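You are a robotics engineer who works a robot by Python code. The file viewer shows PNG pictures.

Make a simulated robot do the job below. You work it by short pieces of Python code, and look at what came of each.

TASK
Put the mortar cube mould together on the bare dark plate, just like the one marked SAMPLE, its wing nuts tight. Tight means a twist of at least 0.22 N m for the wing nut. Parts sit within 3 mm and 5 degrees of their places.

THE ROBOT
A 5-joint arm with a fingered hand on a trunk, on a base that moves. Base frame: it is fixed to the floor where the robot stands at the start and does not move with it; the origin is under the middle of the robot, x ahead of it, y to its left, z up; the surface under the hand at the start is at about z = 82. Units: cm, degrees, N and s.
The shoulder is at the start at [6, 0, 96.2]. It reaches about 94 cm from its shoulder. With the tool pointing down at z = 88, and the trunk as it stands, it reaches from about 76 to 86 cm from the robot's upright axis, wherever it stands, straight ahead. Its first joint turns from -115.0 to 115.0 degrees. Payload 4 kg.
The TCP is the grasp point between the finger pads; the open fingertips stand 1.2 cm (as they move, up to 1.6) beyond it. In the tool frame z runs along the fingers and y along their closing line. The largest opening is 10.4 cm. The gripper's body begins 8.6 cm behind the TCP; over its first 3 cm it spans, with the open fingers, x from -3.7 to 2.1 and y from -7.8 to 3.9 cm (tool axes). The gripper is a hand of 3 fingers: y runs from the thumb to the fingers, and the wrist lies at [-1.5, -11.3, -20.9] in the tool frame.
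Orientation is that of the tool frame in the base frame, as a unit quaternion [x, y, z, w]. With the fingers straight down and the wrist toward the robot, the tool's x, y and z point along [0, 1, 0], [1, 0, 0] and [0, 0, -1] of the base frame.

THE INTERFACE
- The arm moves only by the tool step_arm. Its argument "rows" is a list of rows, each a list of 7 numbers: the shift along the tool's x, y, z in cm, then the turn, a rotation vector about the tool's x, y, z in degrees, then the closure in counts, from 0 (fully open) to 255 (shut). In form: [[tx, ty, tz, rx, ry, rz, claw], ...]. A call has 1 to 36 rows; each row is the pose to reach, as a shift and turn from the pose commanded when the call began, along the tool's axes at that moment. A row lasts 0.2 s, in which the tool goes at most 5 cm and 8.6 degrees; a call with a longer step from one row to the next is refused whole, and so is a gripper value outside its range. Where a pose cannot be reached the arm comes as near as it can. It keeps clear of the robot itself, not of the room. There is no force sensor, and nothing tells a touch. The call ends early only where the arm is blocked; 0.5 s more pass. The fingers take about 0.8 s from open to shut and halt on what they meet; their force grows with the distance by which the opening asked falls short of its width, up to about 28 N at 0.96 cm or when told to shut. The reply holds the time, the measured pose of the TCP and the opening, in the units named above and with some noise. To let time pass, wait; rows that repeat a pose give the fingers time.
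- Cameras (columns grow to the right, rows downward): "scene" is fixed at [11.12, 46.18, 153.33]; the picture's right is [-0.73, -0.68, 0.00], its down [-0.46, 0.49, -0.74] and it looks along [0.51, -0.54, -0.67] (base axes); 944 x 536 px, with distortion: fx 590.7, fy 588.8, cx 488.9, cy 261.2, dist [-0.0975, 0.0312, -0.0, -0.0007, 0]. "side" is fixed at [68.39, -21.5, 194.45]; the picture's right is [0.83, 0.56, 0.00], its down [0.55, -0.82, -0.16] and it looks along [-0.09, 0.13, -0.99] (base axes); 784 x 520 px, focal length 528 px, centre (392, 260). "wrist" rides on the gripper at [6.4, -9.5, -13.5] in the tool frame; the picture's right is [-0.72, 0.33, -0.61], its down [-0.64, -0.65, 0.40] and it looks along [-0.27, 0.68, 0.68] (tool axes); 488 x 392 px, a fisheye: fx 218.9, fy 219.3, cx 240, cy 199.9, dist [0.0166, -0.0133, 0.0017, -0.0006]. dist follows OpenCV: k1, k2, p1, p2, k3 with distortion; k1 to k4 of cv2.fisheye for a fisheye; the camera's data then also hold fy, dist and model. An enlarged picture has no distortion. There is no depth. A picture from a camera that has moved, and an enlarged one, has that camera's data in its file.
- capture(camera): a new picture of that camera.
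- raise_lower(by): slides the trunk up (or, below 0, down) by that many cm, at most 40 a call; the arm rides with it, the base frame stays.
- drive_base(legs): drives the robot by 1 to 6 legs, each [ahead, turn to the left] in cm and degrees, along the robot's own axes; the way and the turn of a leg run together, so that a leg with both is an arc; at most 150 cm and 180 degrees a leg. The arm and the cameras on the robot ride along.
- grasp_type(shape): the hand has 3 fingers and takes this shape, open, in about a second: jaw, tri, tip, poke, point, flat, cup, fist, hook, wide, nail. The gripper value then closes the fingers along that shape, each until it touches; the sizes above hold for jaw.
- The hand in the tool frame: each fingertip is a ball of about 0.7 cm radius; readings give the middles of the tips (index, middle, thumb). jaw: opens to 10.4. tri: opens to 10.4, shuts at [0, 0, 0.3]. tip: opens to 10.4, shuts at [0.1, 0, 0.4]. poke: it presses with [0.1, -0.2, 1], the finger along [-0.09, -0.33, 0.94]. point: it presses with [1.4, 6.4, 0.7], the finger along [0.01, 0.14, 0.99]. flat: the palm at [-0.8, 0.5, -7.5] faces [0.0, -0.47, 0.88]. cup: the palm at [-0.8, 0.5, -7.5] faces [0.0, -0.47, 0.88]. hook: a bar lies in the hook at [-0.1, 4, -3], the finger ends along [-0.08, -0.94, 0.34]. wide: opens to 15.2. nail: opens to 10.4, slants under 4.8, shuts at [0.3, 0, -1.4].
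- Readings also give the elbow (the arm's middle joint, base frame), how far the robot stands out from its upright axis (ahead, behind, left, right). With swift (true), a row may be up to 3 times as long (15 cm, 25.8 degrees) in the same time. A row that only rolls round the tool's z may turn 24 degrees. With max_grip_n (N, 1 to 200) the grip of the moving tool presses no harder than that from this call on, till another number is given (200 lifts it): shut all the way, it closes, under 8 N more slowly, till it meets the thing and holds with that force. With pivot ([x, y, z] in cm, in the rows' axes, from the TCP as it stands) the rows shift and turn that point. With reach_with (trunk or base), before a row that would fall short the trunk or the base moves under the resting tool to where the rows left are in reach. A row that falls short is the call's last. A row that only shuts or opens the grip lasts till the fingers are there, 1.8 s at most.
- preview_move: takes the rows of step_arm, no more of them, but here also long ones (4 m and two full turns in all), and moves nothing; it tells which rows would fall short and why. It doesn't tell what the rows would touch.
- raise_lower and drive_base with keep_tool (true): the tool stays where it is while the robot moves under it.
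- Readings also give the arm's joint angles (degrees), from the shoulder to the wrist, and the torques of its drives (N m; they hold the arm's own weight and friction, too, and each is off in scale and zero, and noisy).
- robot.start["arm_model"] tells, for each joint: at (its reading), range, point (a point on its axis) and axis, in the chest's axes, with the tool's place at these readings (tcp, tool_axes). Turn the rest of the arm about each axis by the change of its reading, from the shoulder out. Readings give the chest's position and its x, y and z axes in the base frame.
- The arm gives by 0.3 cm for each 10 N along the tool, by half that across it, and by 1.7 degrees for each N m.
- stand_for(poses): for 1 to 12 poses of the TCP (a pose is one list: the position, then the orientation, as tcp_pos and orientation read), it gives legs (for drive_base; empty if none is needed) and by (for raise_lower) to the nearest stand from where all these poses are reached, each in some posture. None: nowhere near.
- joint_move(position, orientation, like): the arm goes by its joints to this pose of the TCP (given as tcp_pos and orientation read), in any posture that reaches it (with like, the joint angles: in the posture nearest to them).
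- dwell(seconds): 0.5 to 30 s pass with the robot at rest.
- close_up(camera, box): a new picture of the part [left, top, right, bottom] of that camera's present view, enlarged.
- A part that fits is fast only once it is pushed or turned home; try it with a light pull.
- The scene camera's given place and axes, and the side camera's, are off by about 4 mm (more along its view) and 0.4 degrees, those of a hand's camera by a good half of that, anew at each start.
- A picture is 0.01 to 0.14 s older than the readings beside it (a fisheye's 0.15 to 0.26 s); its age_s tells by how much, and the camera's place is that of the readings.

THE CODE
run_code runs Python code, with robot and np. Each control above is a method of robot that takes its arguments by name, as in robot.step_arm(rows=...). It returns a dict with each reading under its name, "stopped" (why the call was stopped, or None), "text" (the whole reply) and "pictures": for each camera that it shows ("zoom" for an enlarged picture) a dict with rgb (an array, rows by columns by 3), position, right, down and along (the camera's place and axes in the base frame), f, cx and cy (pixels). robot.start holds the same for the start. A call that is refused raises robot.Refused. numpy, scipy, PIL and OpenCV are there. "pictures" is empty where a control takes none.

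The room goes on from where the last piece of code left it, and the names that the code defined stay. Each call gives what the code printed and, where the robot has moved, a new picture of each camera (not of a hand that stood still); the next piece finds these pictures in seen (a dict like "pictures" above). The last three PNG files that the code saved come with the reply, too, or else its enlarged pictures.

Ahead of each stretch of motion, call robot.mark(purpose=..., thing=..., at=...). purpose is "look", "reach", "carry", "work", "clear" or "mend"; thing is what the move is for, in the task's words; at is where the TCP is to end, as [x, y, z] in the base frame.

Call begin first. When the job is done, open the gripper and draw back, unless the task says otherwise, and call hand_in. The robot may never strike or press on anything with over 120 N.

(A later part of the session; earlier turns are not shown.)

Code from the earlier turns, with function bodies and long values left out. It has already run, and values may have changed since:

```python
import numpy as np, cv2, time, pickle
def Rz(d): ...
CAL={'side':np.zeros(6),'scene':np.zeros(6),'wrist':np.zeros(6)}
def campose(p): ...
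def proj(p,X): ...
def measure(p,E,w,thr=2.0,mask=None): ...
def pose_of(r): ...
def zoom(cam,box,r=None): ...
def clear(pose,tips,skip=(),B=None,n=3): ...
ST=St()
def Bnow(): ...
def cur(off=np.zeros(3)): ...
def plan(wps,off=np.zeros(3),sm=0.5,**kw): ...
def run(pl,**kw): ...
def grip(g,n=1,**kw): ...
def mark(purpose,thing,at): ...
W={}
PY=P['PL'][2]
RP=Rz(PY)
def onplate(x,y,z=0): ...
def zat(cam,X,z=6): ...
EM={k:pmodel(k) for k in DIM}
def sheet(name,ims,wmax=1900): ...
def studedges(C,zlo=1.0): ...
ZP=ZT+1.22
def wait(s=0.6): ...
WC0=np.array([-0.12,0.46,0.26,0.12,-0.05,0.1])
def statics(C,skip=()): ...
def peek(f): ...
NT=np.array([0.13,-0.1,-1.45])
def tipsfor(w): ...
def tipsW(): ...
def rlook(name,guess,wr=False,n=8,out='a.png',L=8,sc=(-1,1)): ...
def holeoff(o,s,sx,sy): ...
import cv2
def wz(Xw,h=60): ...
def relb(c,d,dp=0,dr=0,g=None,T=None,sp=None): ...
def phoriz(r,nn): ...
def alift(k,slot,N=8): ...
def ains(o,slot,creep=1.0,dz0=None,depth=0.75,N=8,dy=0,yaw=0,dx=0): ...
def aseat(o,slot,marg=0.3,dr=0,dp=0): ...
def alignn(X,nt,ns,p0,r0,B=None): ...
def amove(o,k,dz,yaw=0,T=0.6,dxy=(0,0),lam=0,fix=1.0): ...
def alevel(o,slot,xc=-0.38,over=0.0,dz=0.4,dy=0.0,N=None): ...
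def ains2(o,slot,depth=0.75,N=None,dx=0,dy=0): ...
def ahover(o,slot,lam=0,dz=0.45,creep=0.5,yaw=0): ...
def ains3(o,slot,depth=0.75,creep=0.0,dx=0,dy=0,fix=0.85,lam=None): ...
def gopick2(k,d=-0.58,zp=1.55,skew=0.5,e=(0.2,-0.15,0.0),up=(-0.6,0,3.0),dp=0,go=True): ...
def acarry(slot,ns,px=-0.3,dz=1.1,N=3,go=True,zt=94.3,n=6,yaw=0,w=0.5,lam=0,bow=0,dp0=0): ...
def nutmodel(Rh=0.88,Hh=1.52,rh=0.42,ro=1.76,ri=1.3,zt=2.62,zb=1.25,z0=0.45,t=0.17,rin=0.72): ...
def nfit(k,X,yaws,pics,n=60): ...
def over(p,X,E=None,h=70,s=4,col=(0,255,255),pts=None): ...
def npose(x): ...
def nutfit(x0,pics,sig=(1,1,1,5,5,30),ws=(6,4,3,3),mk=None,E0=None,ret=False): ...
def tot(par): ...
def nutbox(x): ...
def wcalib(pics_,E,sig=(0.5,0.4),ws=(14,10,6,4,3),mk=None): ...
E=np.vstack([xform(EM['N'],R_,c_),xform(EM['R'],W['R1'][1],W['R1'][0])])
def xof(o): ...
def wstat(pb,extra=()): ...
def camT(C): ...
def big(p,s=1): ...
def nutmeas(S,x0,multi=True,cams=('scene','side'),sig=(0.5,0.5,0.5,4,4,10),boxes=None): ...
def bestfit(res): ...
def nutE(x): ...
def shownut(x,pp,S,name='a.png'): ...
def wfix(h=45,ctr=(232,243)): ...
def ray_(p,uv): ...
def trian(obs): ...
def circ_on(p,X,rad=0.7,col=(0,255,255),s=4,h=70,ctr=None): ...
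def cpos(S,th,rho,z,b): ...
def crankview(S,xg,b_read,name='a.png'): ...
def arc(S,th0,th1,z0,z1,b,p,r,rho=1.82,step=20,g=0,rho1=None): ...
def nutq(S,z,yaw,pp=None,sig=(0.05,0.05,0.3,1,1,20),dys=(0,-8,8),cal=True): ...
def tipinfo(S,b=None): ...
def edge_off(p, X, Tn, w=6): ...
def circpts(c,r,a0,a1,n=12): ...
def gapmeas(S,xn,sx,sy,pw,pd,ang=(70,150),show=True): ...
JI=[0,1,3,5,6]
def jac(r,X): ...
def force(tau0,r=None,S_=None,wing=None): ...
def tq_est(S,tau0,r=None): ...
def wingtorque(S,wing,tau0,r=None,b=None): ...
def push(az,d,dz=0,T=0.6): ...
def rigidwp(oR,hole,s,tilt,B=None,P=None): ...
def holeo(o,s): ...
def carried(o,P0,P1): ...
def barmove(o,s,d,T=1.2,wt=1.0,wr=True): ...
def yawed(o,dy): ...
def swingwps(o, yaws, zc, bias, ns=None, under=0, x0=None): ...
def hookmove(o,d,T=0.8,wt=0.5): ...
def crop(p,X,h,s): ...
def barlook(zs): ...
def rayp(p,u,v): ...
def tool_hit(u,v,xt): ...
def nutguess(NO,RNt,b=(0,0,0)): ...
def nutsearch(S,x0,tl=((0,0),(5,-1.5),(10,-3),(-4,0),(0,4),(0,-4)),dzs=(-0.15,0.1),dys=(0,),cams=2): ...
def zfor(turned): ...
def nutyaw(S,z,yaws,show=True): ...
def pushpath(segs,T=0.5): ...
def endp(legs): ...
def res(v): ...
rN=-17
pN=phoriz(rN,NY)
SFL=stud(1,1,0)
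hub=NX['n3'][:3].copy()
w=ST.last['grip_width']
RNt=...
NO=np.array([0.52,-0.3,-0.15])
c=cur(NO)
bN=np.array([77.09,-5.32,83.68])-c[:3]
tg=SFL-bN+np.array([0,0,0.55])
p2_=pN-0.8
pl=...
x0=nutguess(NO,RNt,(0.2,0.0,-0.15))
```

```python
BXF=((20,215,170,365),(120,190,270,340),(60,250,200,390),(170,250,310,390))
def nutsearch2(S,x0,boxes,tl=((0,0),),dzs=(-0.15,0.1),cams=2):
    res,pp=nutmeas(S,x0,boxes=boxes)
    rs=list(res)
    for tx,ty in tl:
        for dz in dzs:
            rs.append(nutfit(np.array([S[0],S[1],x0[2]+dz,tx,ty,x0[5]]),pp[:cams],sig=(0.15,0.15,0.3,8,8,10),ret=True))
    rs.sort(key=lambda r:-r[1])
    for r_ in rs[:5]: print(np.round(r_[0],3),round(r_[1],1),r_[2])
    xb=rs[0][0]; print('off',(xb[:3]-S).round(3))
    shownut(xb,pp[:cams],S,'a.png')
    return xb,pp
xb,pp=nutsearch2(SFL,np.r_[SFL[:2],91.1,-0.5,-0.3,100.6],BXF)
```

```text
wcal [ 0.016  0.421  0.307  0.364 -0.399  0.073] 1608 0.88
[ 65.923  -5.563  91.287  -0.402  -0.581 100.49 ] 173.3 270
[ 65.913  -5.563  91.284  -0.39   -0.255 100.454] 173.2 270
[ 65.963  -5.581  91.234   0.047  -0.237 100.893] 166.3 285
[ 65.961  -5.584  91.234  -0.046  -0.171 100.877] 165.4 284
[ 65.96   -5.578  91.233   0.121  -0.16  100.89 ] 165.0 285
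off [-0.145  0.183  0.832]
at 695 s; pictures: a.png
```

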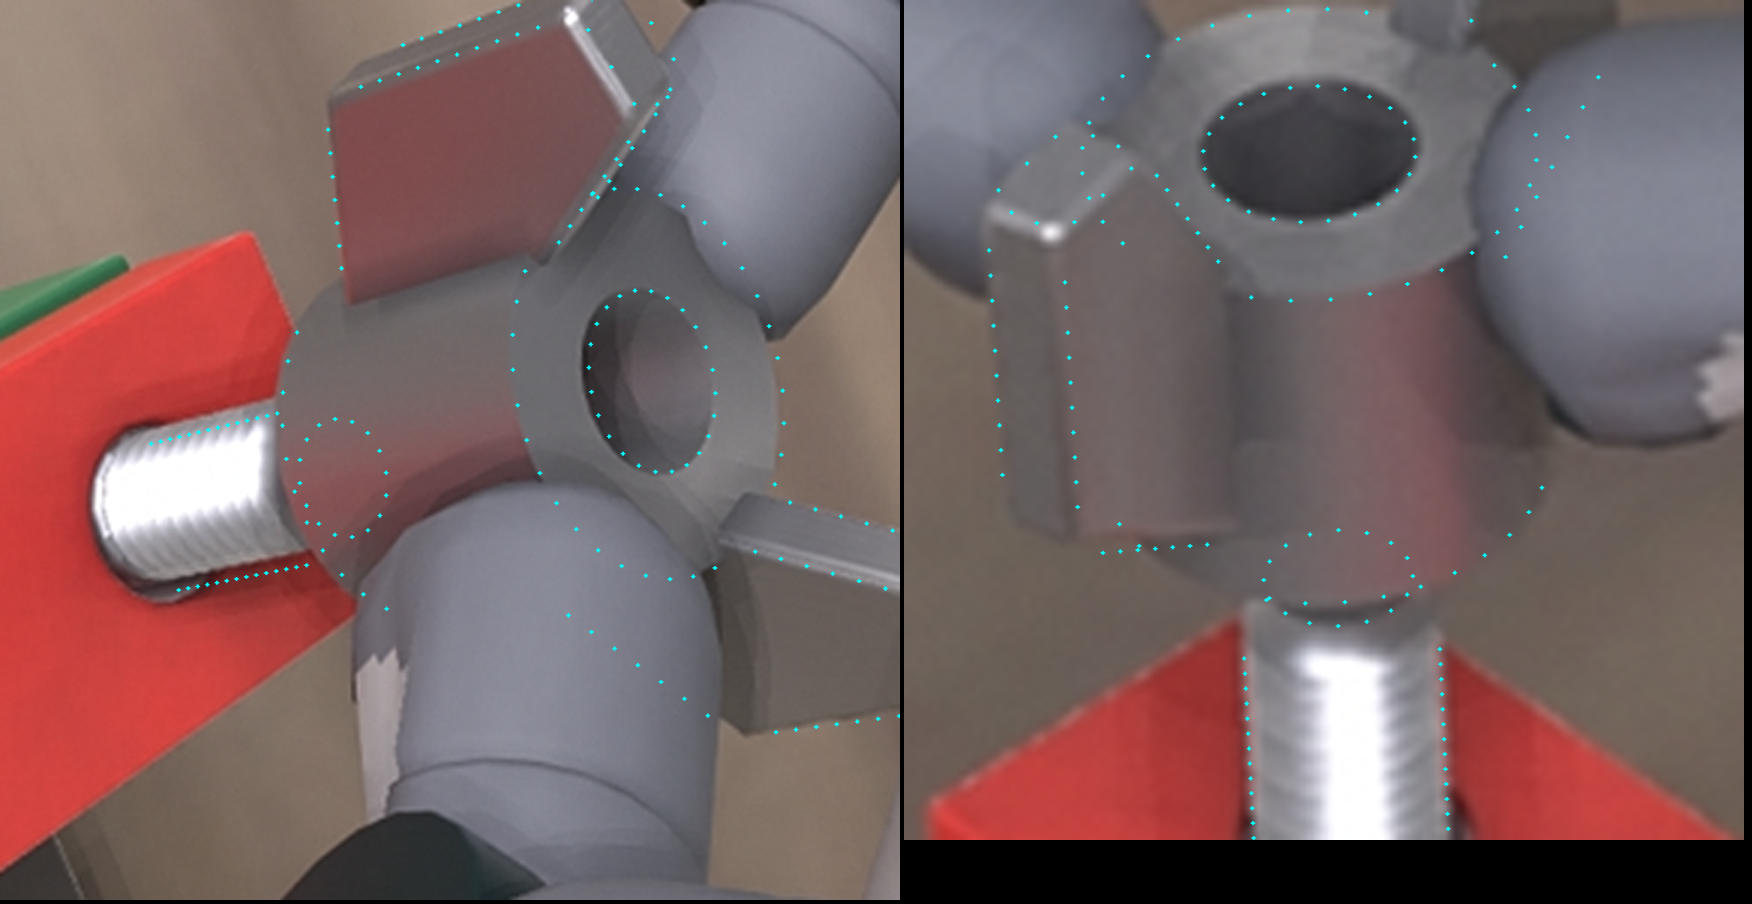

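```python
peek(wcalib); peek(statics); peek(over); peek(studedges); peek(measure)
print(WC0, CAL)
import inspect
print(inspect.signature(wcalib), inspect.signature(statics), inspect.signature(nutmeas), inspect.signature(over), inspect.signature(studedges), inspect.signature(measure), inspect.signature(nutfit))
```

```text
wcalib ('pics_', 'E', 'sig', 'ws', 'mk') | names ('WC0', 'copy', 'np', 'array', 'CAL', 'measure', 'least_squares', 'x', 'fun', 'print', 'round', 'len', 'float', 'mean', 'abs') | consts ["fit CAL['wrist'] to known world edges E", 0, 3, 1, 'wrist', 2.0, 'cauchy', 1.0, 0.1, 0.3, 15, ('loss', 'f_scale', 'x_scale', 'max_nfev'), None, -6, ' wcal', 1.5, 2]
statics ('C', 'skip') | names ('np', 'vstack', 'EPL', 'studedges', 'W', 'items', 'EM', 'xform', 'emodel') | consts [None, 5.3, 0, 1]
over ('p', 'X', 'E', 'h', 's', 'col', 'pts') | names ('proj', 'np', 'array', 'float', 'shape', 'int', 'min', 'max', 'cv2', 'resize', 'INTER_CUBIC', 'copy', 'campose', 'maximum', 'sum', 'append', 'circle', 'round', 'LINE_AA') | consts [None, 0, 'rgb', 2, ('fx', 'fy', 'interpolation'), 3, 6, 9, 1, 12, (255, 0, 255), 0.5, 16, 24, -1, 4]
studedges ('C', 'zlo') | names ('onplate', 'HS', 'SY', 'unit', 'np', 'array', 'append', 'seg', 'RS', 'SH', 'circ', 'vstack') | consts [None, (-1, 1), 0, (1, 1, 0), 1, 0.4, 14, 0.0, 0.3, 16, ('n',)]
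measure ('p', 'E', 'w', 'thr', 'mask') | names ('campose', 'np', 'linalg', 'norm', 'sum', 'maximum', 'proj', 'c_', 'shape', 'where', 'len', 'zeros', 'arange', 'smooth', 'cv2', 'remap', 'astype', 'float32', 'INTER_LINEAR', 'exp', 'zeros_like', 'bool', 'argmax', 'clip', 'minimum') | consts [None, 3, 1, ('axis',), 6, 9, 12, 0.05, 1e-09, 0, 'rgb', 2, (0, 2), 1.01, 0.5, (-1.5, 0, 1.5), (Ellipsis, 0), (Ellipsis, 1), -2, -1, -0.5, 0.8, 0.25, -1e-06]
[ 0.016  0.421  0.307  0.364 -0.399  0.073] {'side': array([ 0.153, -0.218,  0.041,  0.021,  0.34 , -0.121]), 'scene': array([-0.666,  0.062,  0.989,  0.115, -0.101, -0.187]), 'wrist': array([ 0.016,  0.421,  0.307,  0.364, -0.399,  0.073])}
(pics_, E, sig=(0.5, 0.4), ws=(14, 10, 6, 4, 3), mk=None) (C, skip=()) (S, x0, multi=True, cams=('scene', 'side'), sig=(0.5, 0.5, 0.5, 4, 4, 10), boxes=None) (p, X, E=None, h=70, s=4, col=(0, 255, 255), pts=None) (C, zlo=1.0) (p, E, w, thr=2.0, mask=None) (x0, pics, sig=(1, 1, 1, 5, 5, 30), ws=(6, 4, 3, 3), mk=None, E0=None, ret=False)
at 695 s; pictures: none, as the robot has not moved
```

```python
pb=[zoom('wrist',b) if False else None for b in BXF]
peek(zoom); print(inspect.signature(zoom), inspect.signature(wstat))
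print([k for k in W if k in EM], list(EM.keys()))
```

```text
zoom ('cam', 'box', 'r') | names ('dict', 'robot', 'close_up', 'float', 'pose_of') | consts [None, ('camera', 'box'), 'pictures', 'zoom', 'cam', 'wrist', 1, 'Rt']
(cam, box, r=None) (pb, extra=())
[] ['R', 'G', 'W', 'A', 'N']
at 695 s; pictures: none, as the robot has not moved
```

```python
pb=[zoom('wrist',b,ST.last) for b in BXF]+[wz(SFL+[0,0,-0.5],45)]
sols=[]
for w0 in ([-0.257,0.273,0.312,0.012,0.022,0.253],[-0.26,0.3,0.35,0.1,0.2,0.2],[-0.26,0.3,0.35,-0.1,-0.2,0.2],[-0.26,0.3,0.35,0.25,0.0,0.2]):
    WC0[:]=w0; CAL['wrist']=np.array(w0,float)
    wstat(pb); sols.append(CAL['wrist'].copy())
E=statics(campose(pb[0])[0])
ims=[over(p,None if False else np.array(campose(p)[0])+campose(p)[1][:,2]*15 if False else SFL,E,h=240,s=2) for p in pb[:1]]
def overfull(p,E,s=2):
    im=cv2.resize(p['rgb'],None,fx=s,fy=s,interpolation=cv2.INTER_CUBIC).copy()
    uv=proj(p,E[:,:3]) 
    return im,uv
import cv2
print(E.shape, np.shape(proj(pb[0],E[:5,:3])))
```

```text
Traceback (most recent call last):
  File "code341", line 5, in <module>
    wstat(pb); sols.append(CAL['wrist'].copy())
    ~~~~~^^^^
  File "code208", line 7, in wstat
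    C=campose(pb)[0]; E=statics(C); mk=occl()
      ~~~~~~~^^^^
TypeError: list indices must be integers or slices, not str
at 695 s; pictures: 1970_zoom.png, 1971_zoom.png, 1972_zoom.png
```

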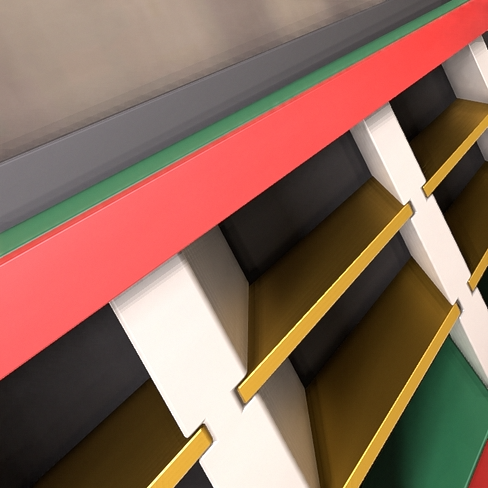

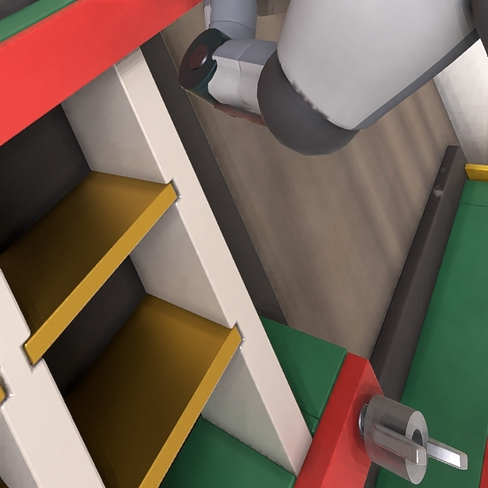

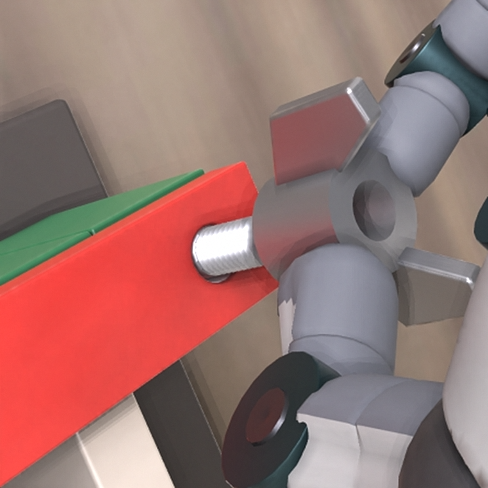

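```python
import cv2
sols=[]
for w0 in ([-0.257,0.273,0.312,0.012,0.022,0.253],[-0.26,0.3,0.35,0.1,0.2,0.2],[-0.26,0.3,0.35,-0.1,-0.2,0.2],[-0.26,0.3,0.35,0.25,0.0,0.2]):
    WC0[:]=w0; CAL['wrist']=np.array(w0,float)
    wstat(pb[0],extra=pb[1:]); sols.append(CAL['wrist'].copy())
E=statics(campose(pb[0])[0])
def overfull(p,E,s=2):
    im=cv2.resize(p['rgb'],None,fx=s,fy=s,interpolation=cv2.INTER_CUBIC).copy()
    uv=proj(p,E[:,:3])
    for u,v in uv:
        if 0<=u<p['rgb'].shape[1] and 0<=v<p['rgb'].shape[0]: cv2.circle(im,(int((u+0.5)*s),int((v+0.5)*s)),1,(0,255,255),-1)
    return im
CAL['wrist']=sols[0]; WC0[:]=sols[0]
sheet('a.png',[overfull(pb[4],E),overfull(pb[1],E)])
```

```text
wcal [ 0.021  0.426  0.308  0.38  -0.409  0.064] 1629 0.88
 wcal [ 0.021  0.424  0.307  0.376 -0.408  0.066] 1630 0.88
 wcal [ 0.02   0.425  0.307  0.378 -0.407  0.062] 1627 0.88
 wcal [ 0.02   0.425  0.307  0.376 -0.407  0.067] 1631 0.88
at 695 s; pictures: a.png
```

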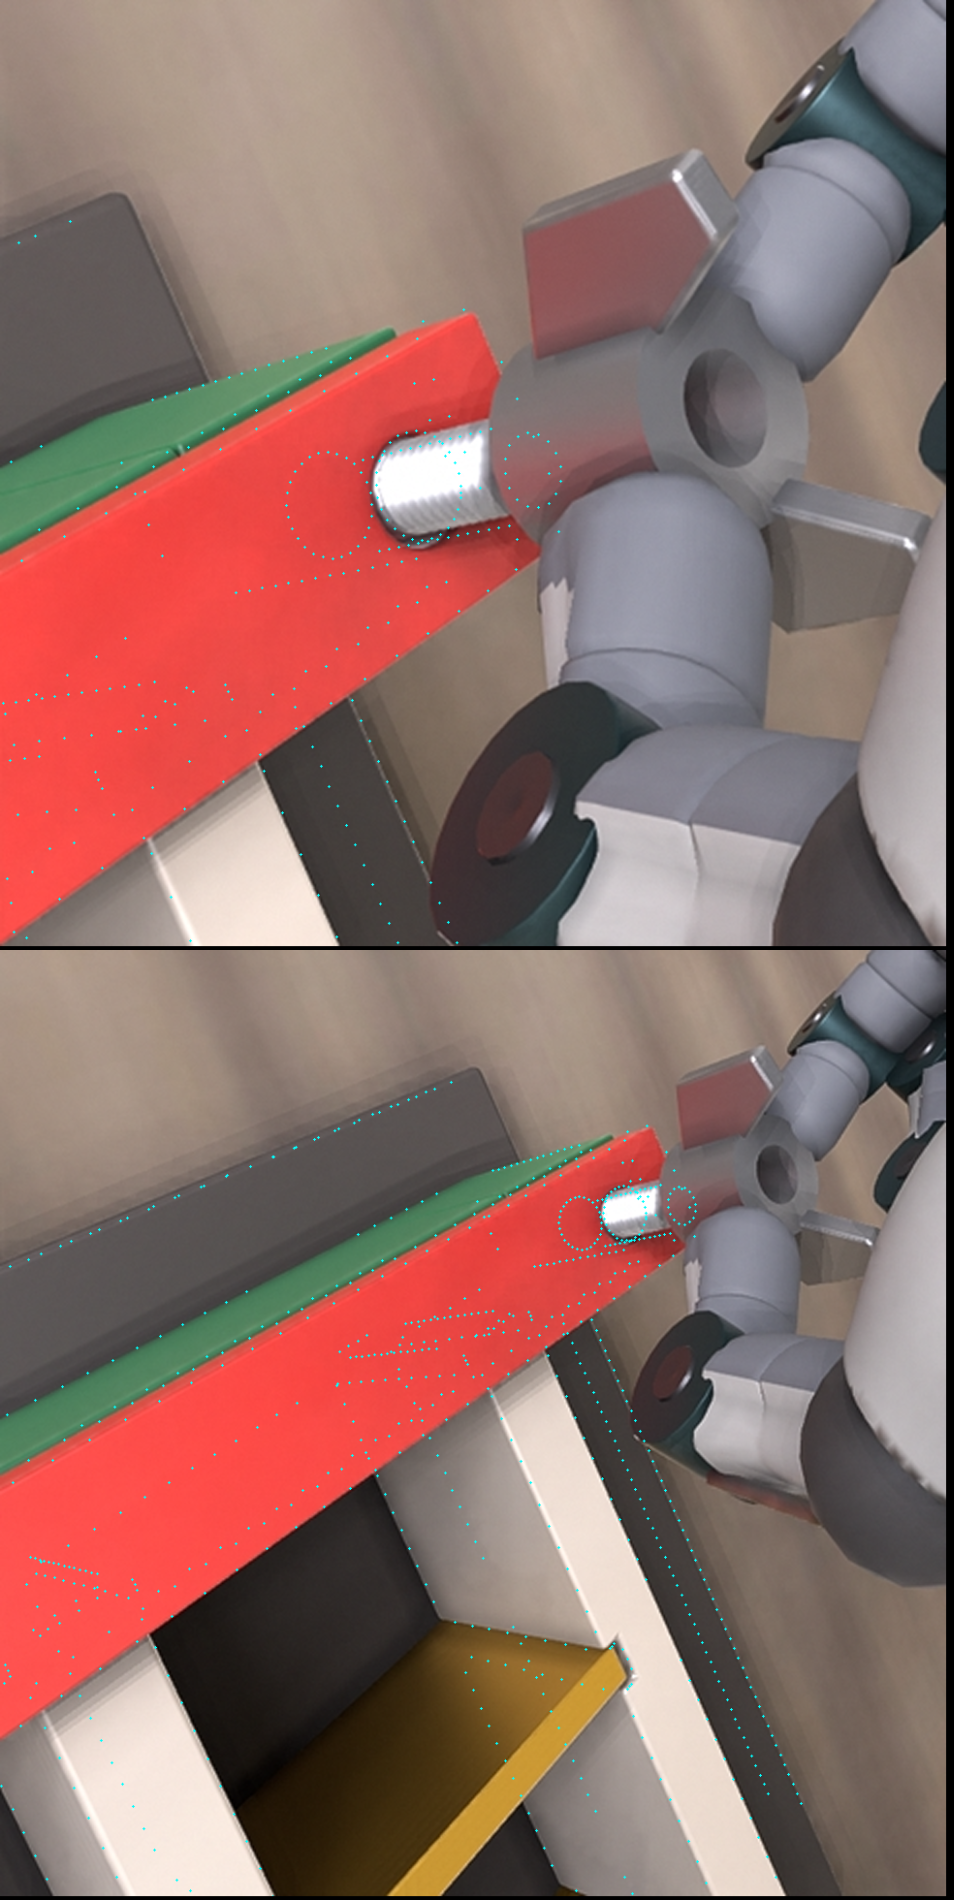

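```python
old=W.pop('R1')
cs=[]
for yw in (-0.3,0.0):
    cs.append((old[0]+RP@np.array([0,-0.06,0]),Rz(PY+yw)))
o=rlook('R',cs,wr=True,out='b.png')
print(holeoff(o,-1,-1,1),holeoff(o,1,1,1))
W['R1']=(o[0],o[1],old[2])
```

```text
R c [54.438 -5.232 88.574] plate [0.05  9.313 5.504] ypr [-0.326  0.149 -0.315] moved [ 0.141 -0.078 -0.095  0.004  0.181 -0.135] sd [0.023 0.012 0.016 0.172 0.085 0.057] fit 606 0.91 885 0.88 wcam [-0.091  0.349  0.289  0.151 -0.18   0.175]
[ 0.048  0.101 -2.326] [ 0.048 -0.032 -2.387]
at 695 s; pictures: b.png
```

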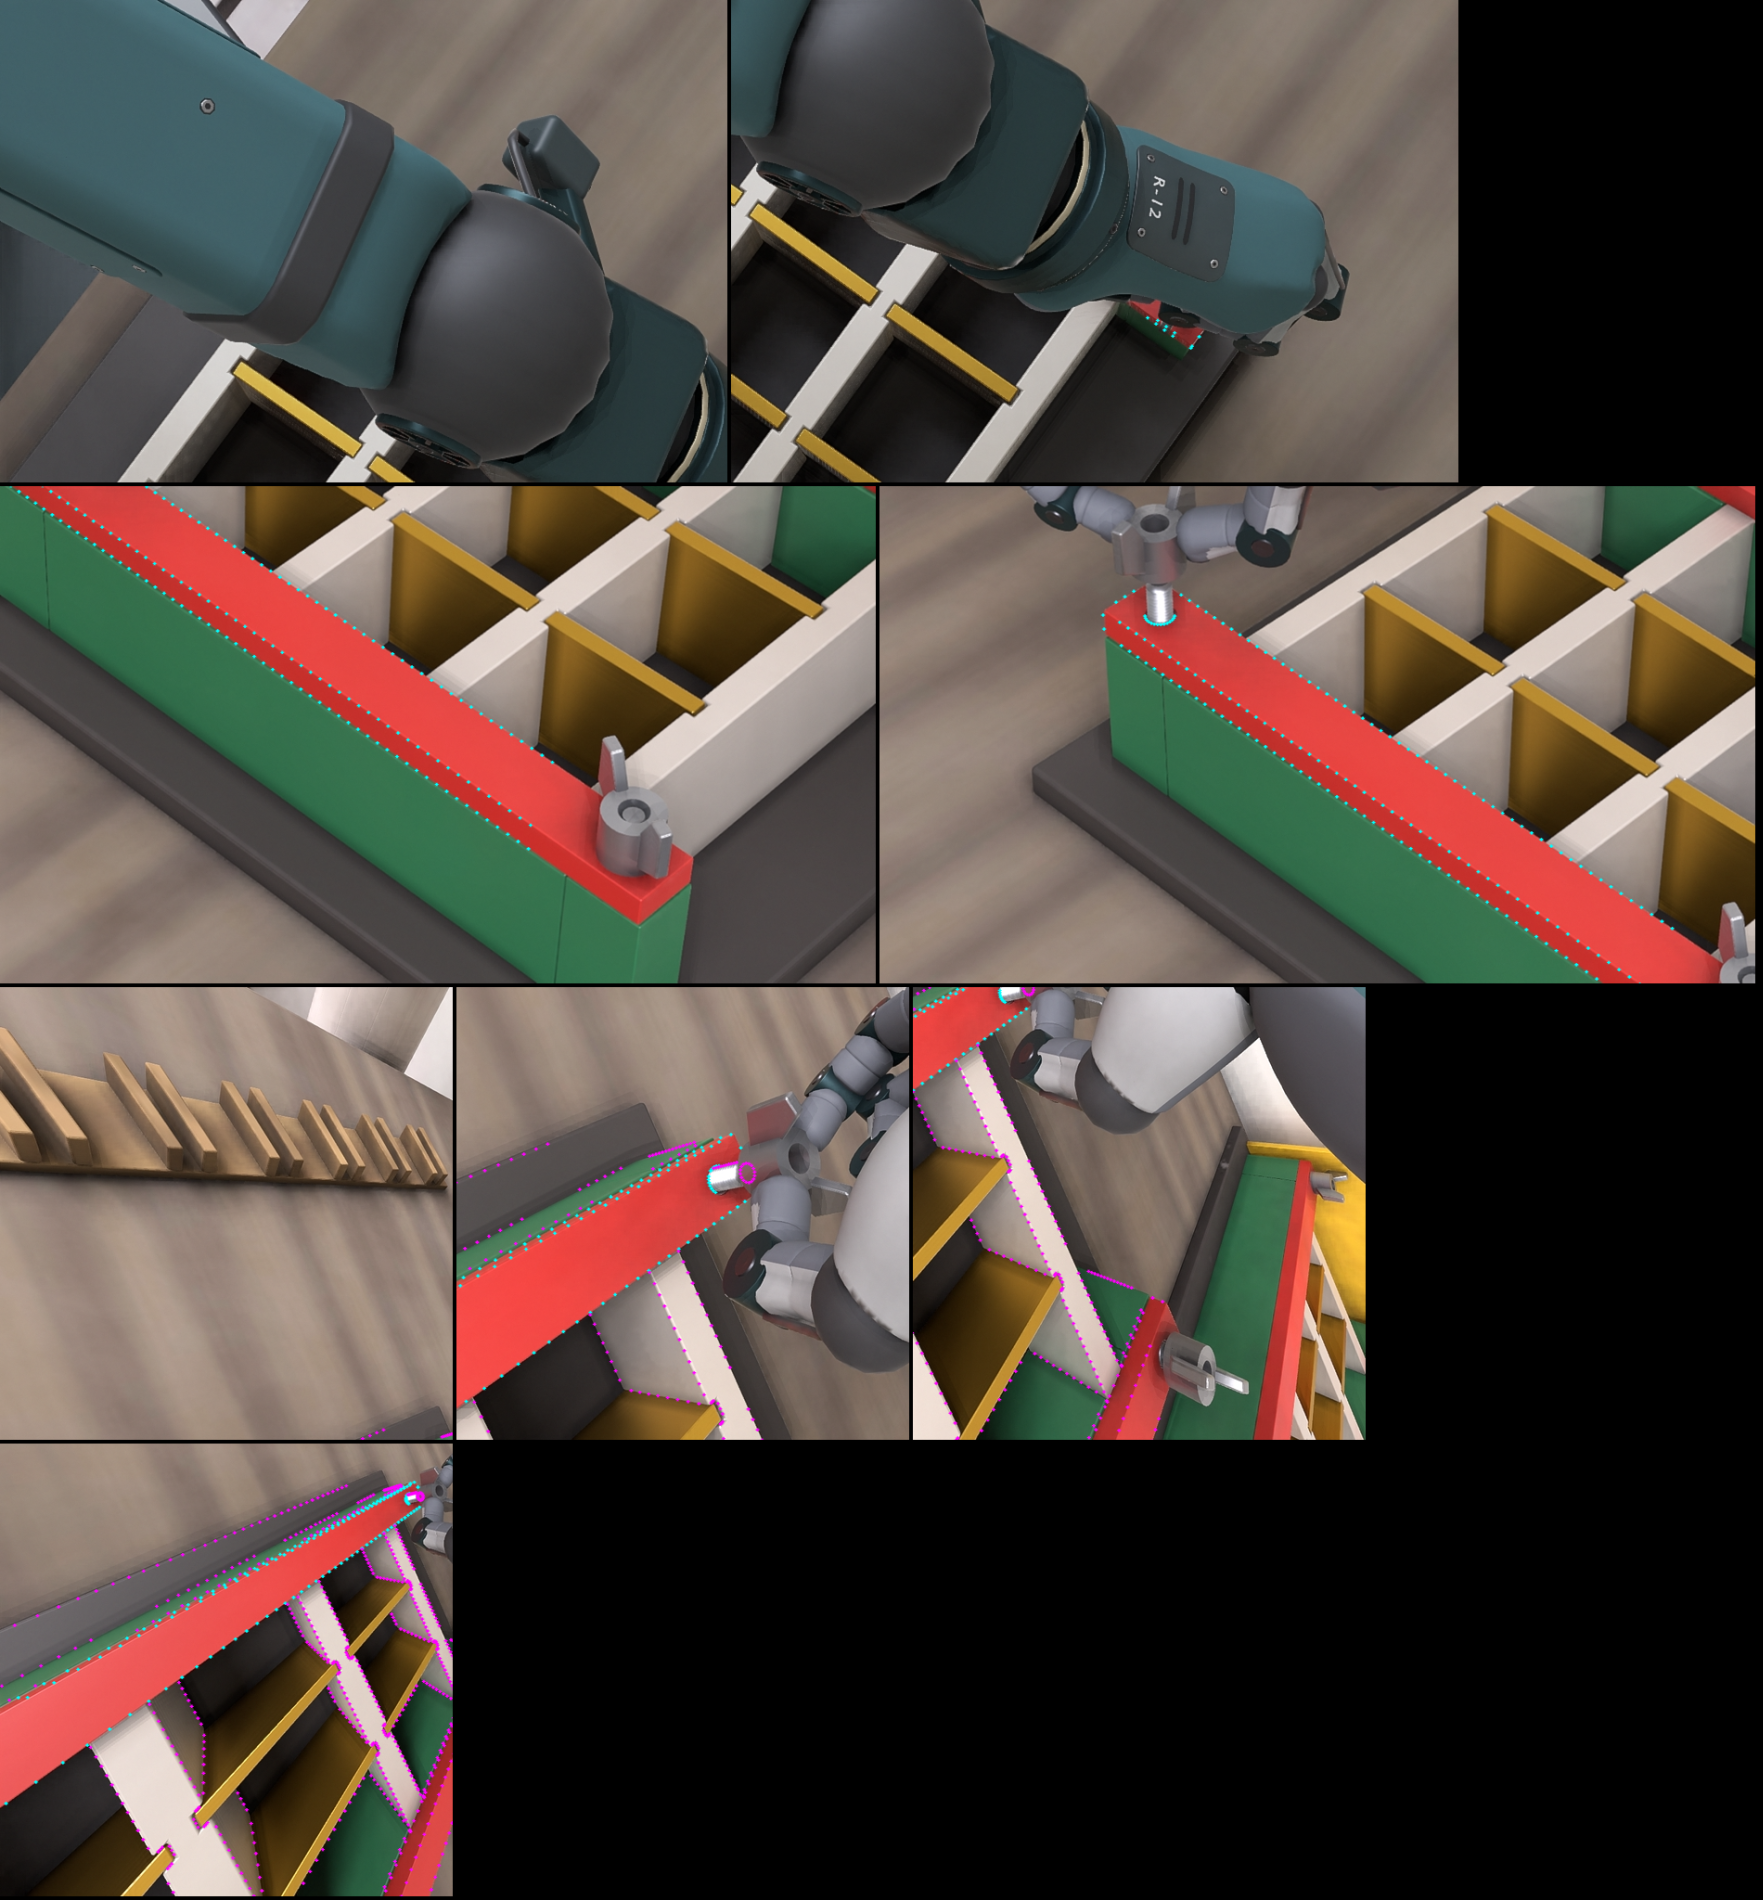

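```python
cR=onplate(0.048,9.28+0.0,88.53-ZP)
W['R1']=(cR,Rz(PY-0.33),old[2])
xb,pp=nutsearch2(SFL,np.r_[SFL[:2],91.1,-0.3,-0.3,100.6],BXF)
```

```text
wcal [-0.114  0.307  0.291  0.042 -0.146  0.184] 1608 0.86
[66.115 -5.73  91.115 -0.314 -0.885 99.963] 188.9 295
[66.115 -5.732 91.114 -0.324 -0.857 99.957] 188.8 295
[66.114 -5.731 91.113 -0.311 -0.821 99.959] 188.5 295
[66.113 -5.731 91.115 -0.322 -0.837 99.956] 188.0 296
[66.115 -5.731 91.114 -0.329 -0.87  99.959] 187.9 293
off [0.047 0.015 0.66 ]
at 695 s; pictures: a.png
```

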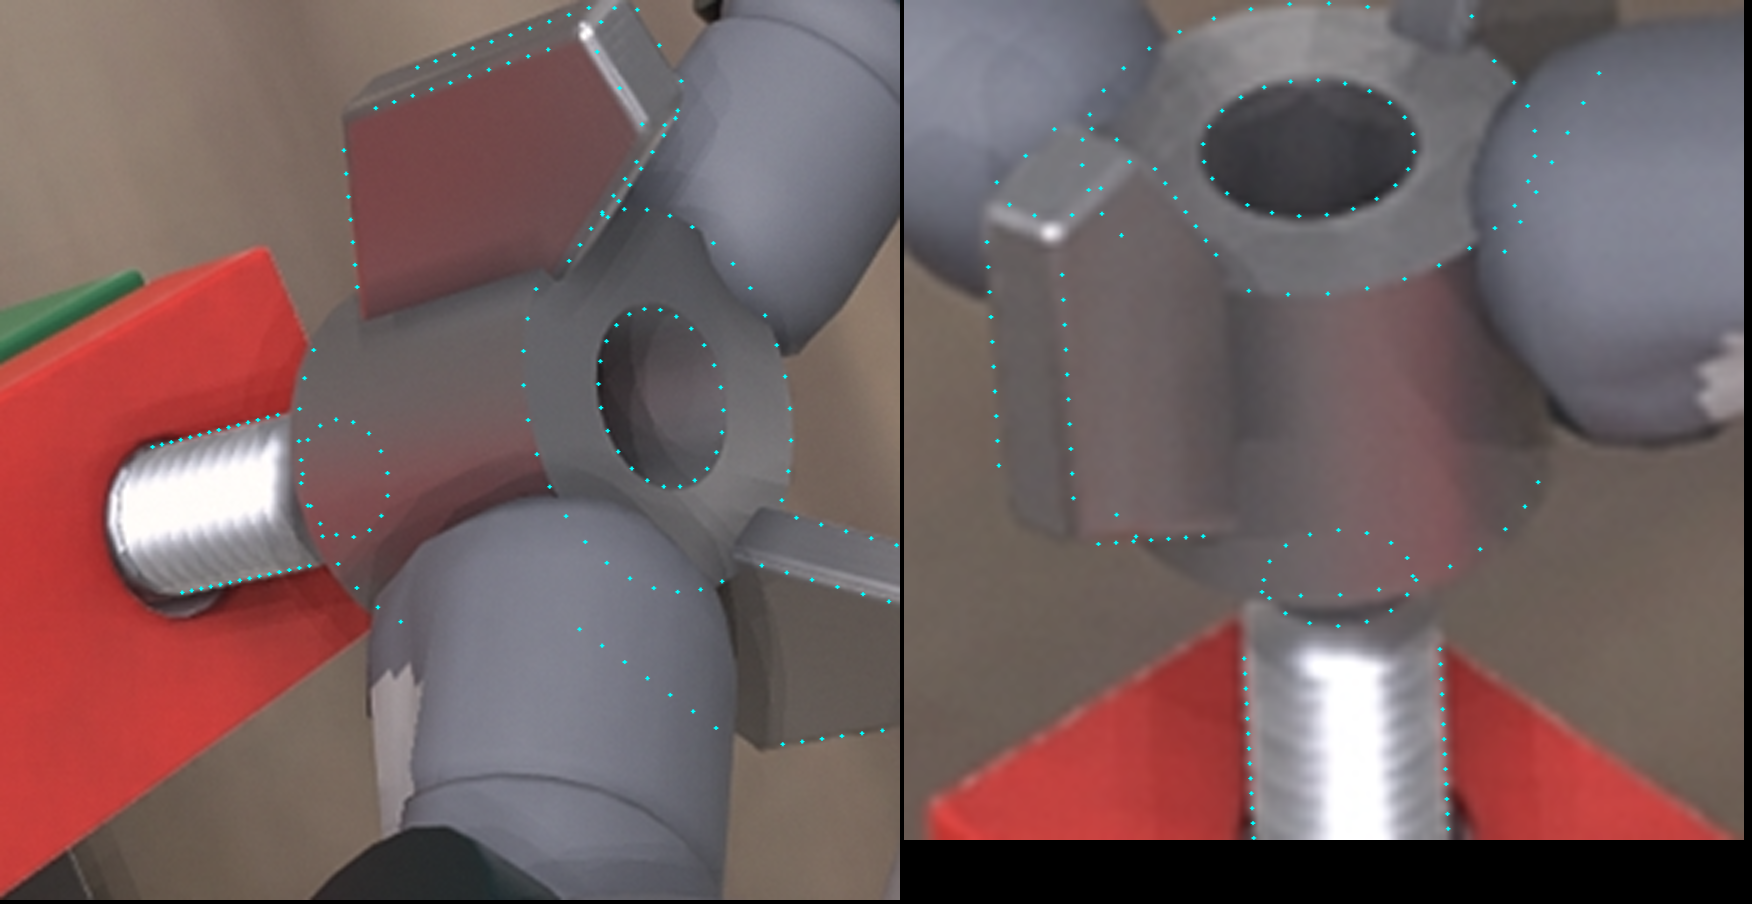

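```python
c=cur(NO)
run(plan([relb(c,(-0.05,-0.07,-0.62),g=255,T=0.6)],off=NO)); wait(0.5)
tauN=np.array(ST.last['joint torques'])[JI]
xb,pp=nutsearch2(SFL,xb+np.array([-0.05,0,-0.6,0,0,0]),BXF)
```

```text
t 696.6 tcp [66.42 -6.35 90.55] err [-0.052 -0.081  0.233] [ 0.022  0.403 -0.389] w 1.21 q [-59.4  17.4 104.8  20.7 -16.7] tq [  0.28 -15.26  -7.72  -0.73   0.09] B [  6.638 -12.835  96.141 -48.651] tips [[0.31, 1.33, -1.41], [-0.91, -0.27, -5.62], [0.29, -1.59, -1.43]]
t 697.1 tcp [66.42 -6.35 90.56] err [-0.052 -0.081  0.243] [ 0.022  0.403 -0.389] w 1.21 q [-59.4  17.4 104.8  20.7 -16.7] tq [  0.37 -14.95  -7.85  -0.73   0.12] B [  6.638 -12.835  96.141 -48.651] tips [[0.31, 1.33, -1.41], [-0.91, -0.27, -5.62], [0.29, -1.59, -1.43]]
 wcal [-0.112  0.477  0.315  0.058 -0.009  0.224] 1482 0.88
[ 66.06   -5.76   90.543  -0.691   0.795 100.612] 183.8 291
[ 66.061  -5.763  90.541  -0.725   0.851 100.604] 181.8 292
[ 66.04   -5.756  90.556  -0.811   1.049 100.412] 177.5 286
[ 66.029  -5.753  90.559  -0.785   1.37  100.315] 177.0 286
[ 66.027  -5.755  90.559  -0.805   1.433 100.279] 176.9 291
off [-0.007 -0.014  0.088]
at 697 s; pictures: scene, wrist, side, a.png
```

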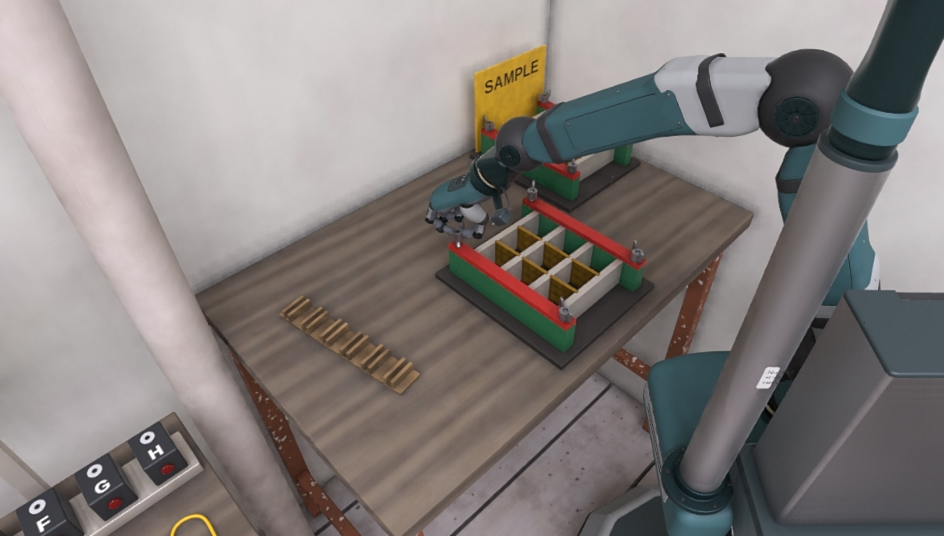

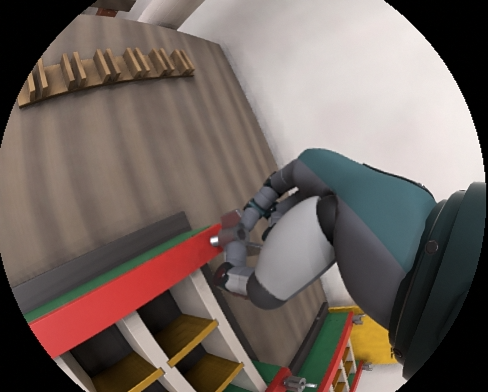

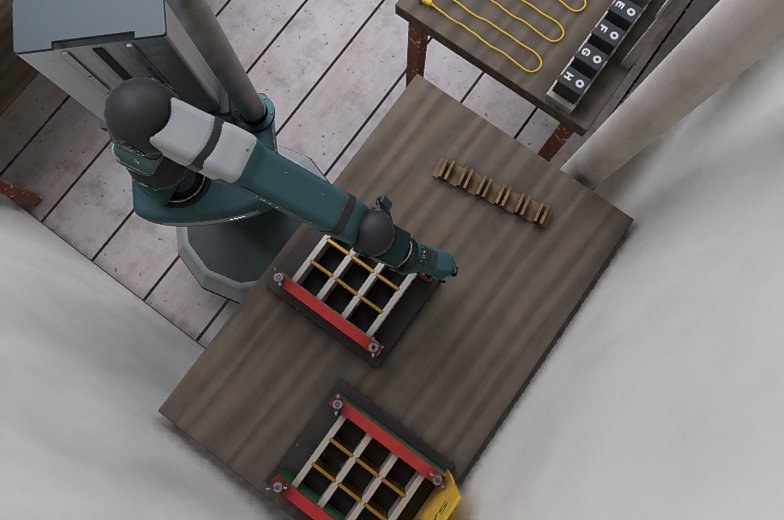

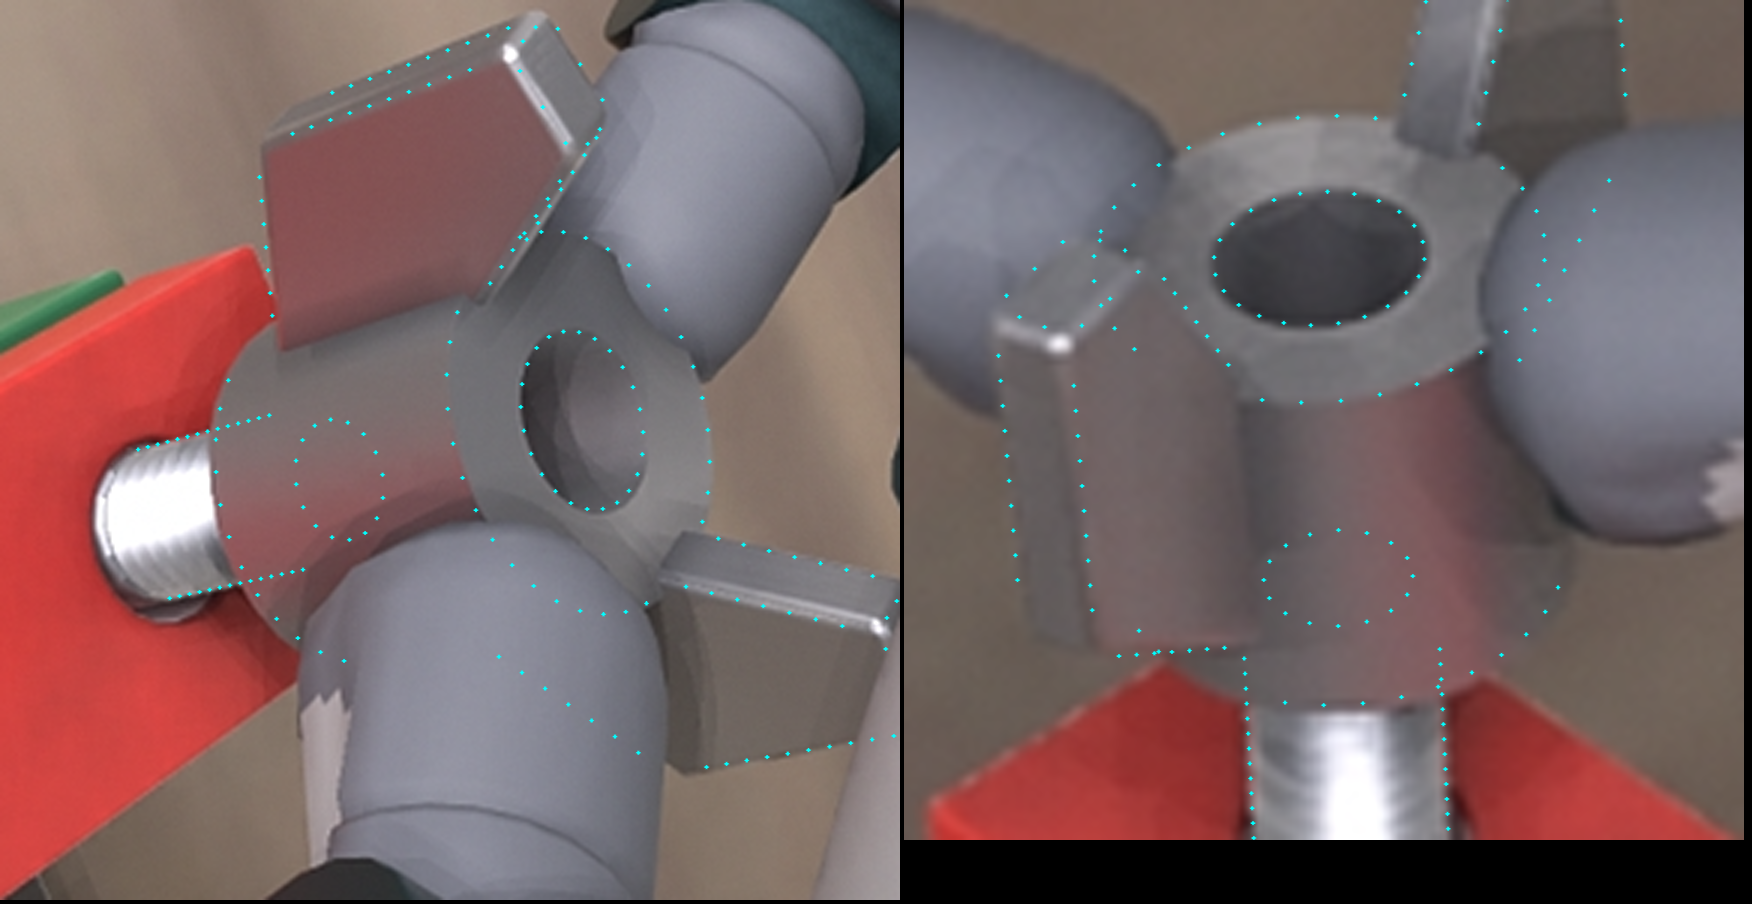

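```python
c=cur(NO); bC_FL=xb[:3]-c[:3]; P,R=pose_of(ST.last); bR_FL=xb[:3]-(P+R@NO); print(bC_FL,bR_FL)
run(plan([relb(c,(0.0,0.0,-1.03),g=255,T=0.8)],off=NO)); wait(0.5)
print(force(tauN))
xb,pp=nutsearch2(SFL,np.r_[SFL[:2],89.58,0,0,100.5],BXF,tl=((0,0),(6,0),(-6,0),(0,6),(0,-6)))
```

```text
[0.082 0.141 0.167] [ 0.132  0.219 -0.08 ]
t 698.7 tcp [66.39 -6.48 89.64] err [-0.082 -0.211  0.353] [ 0.063  0.253 -0.312] w 1.21 q [-59.4  18.1 105.6  19.2 -16.7] tq [  1.11 -14.76  -6.82  -0.33   0.01] B [  6.639 -12.835  96.141 -48.651] tips [[0.31, 1.33, -1.41], [-0.91, -0.27, -5.62], [0.29, -1.59, -1.43]]
t 699.2 tcp [66.39 -6.49 89.63] err [-0.082 -0.221  0.343] [ 0.124  0.349 -0.318] w 1.22 q [-59.4  18.1 105.6  19.2 -16.7] tq [  1.14 -14.19  -6.91  -0.18   0.04] B [  6.639 -12.834  96.141 -48.651] tips [[0.31, 1.33, -1.41], [-0.91, -0.27, -5.62], [0.29, -1.59, -1.43]]
F [-2.  -1.9 -0.5] res [-0.09  0.34 -0.14  0.02 -0.03]
[-2.024 -1.937 -0.51 ]
 wcal [-0.183  0.348  0.433  0.066 -0.024  0.354] 1301 0.88
[ 66.131  -5.761  89.523   0.685  -0.723 100.173] 185.1 292
[ 66.131  -5.763  89.52    0.681  -0.665 100.194] 184.9 292
[ 66.125  -5.765  89.52    0.63   -0.494 100.186] 184.0 291
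[ 66.131  -5.764  89.518   0.668  -0.599 100.19 ] 184.0 291
[ 66.127  -5.764  89.52    0.673  -0.54  100.219] 183.6 287
off [ 0.063 -0.015 -0.932]
at 699 s; pictures: scene, wrist, side, a.png
```

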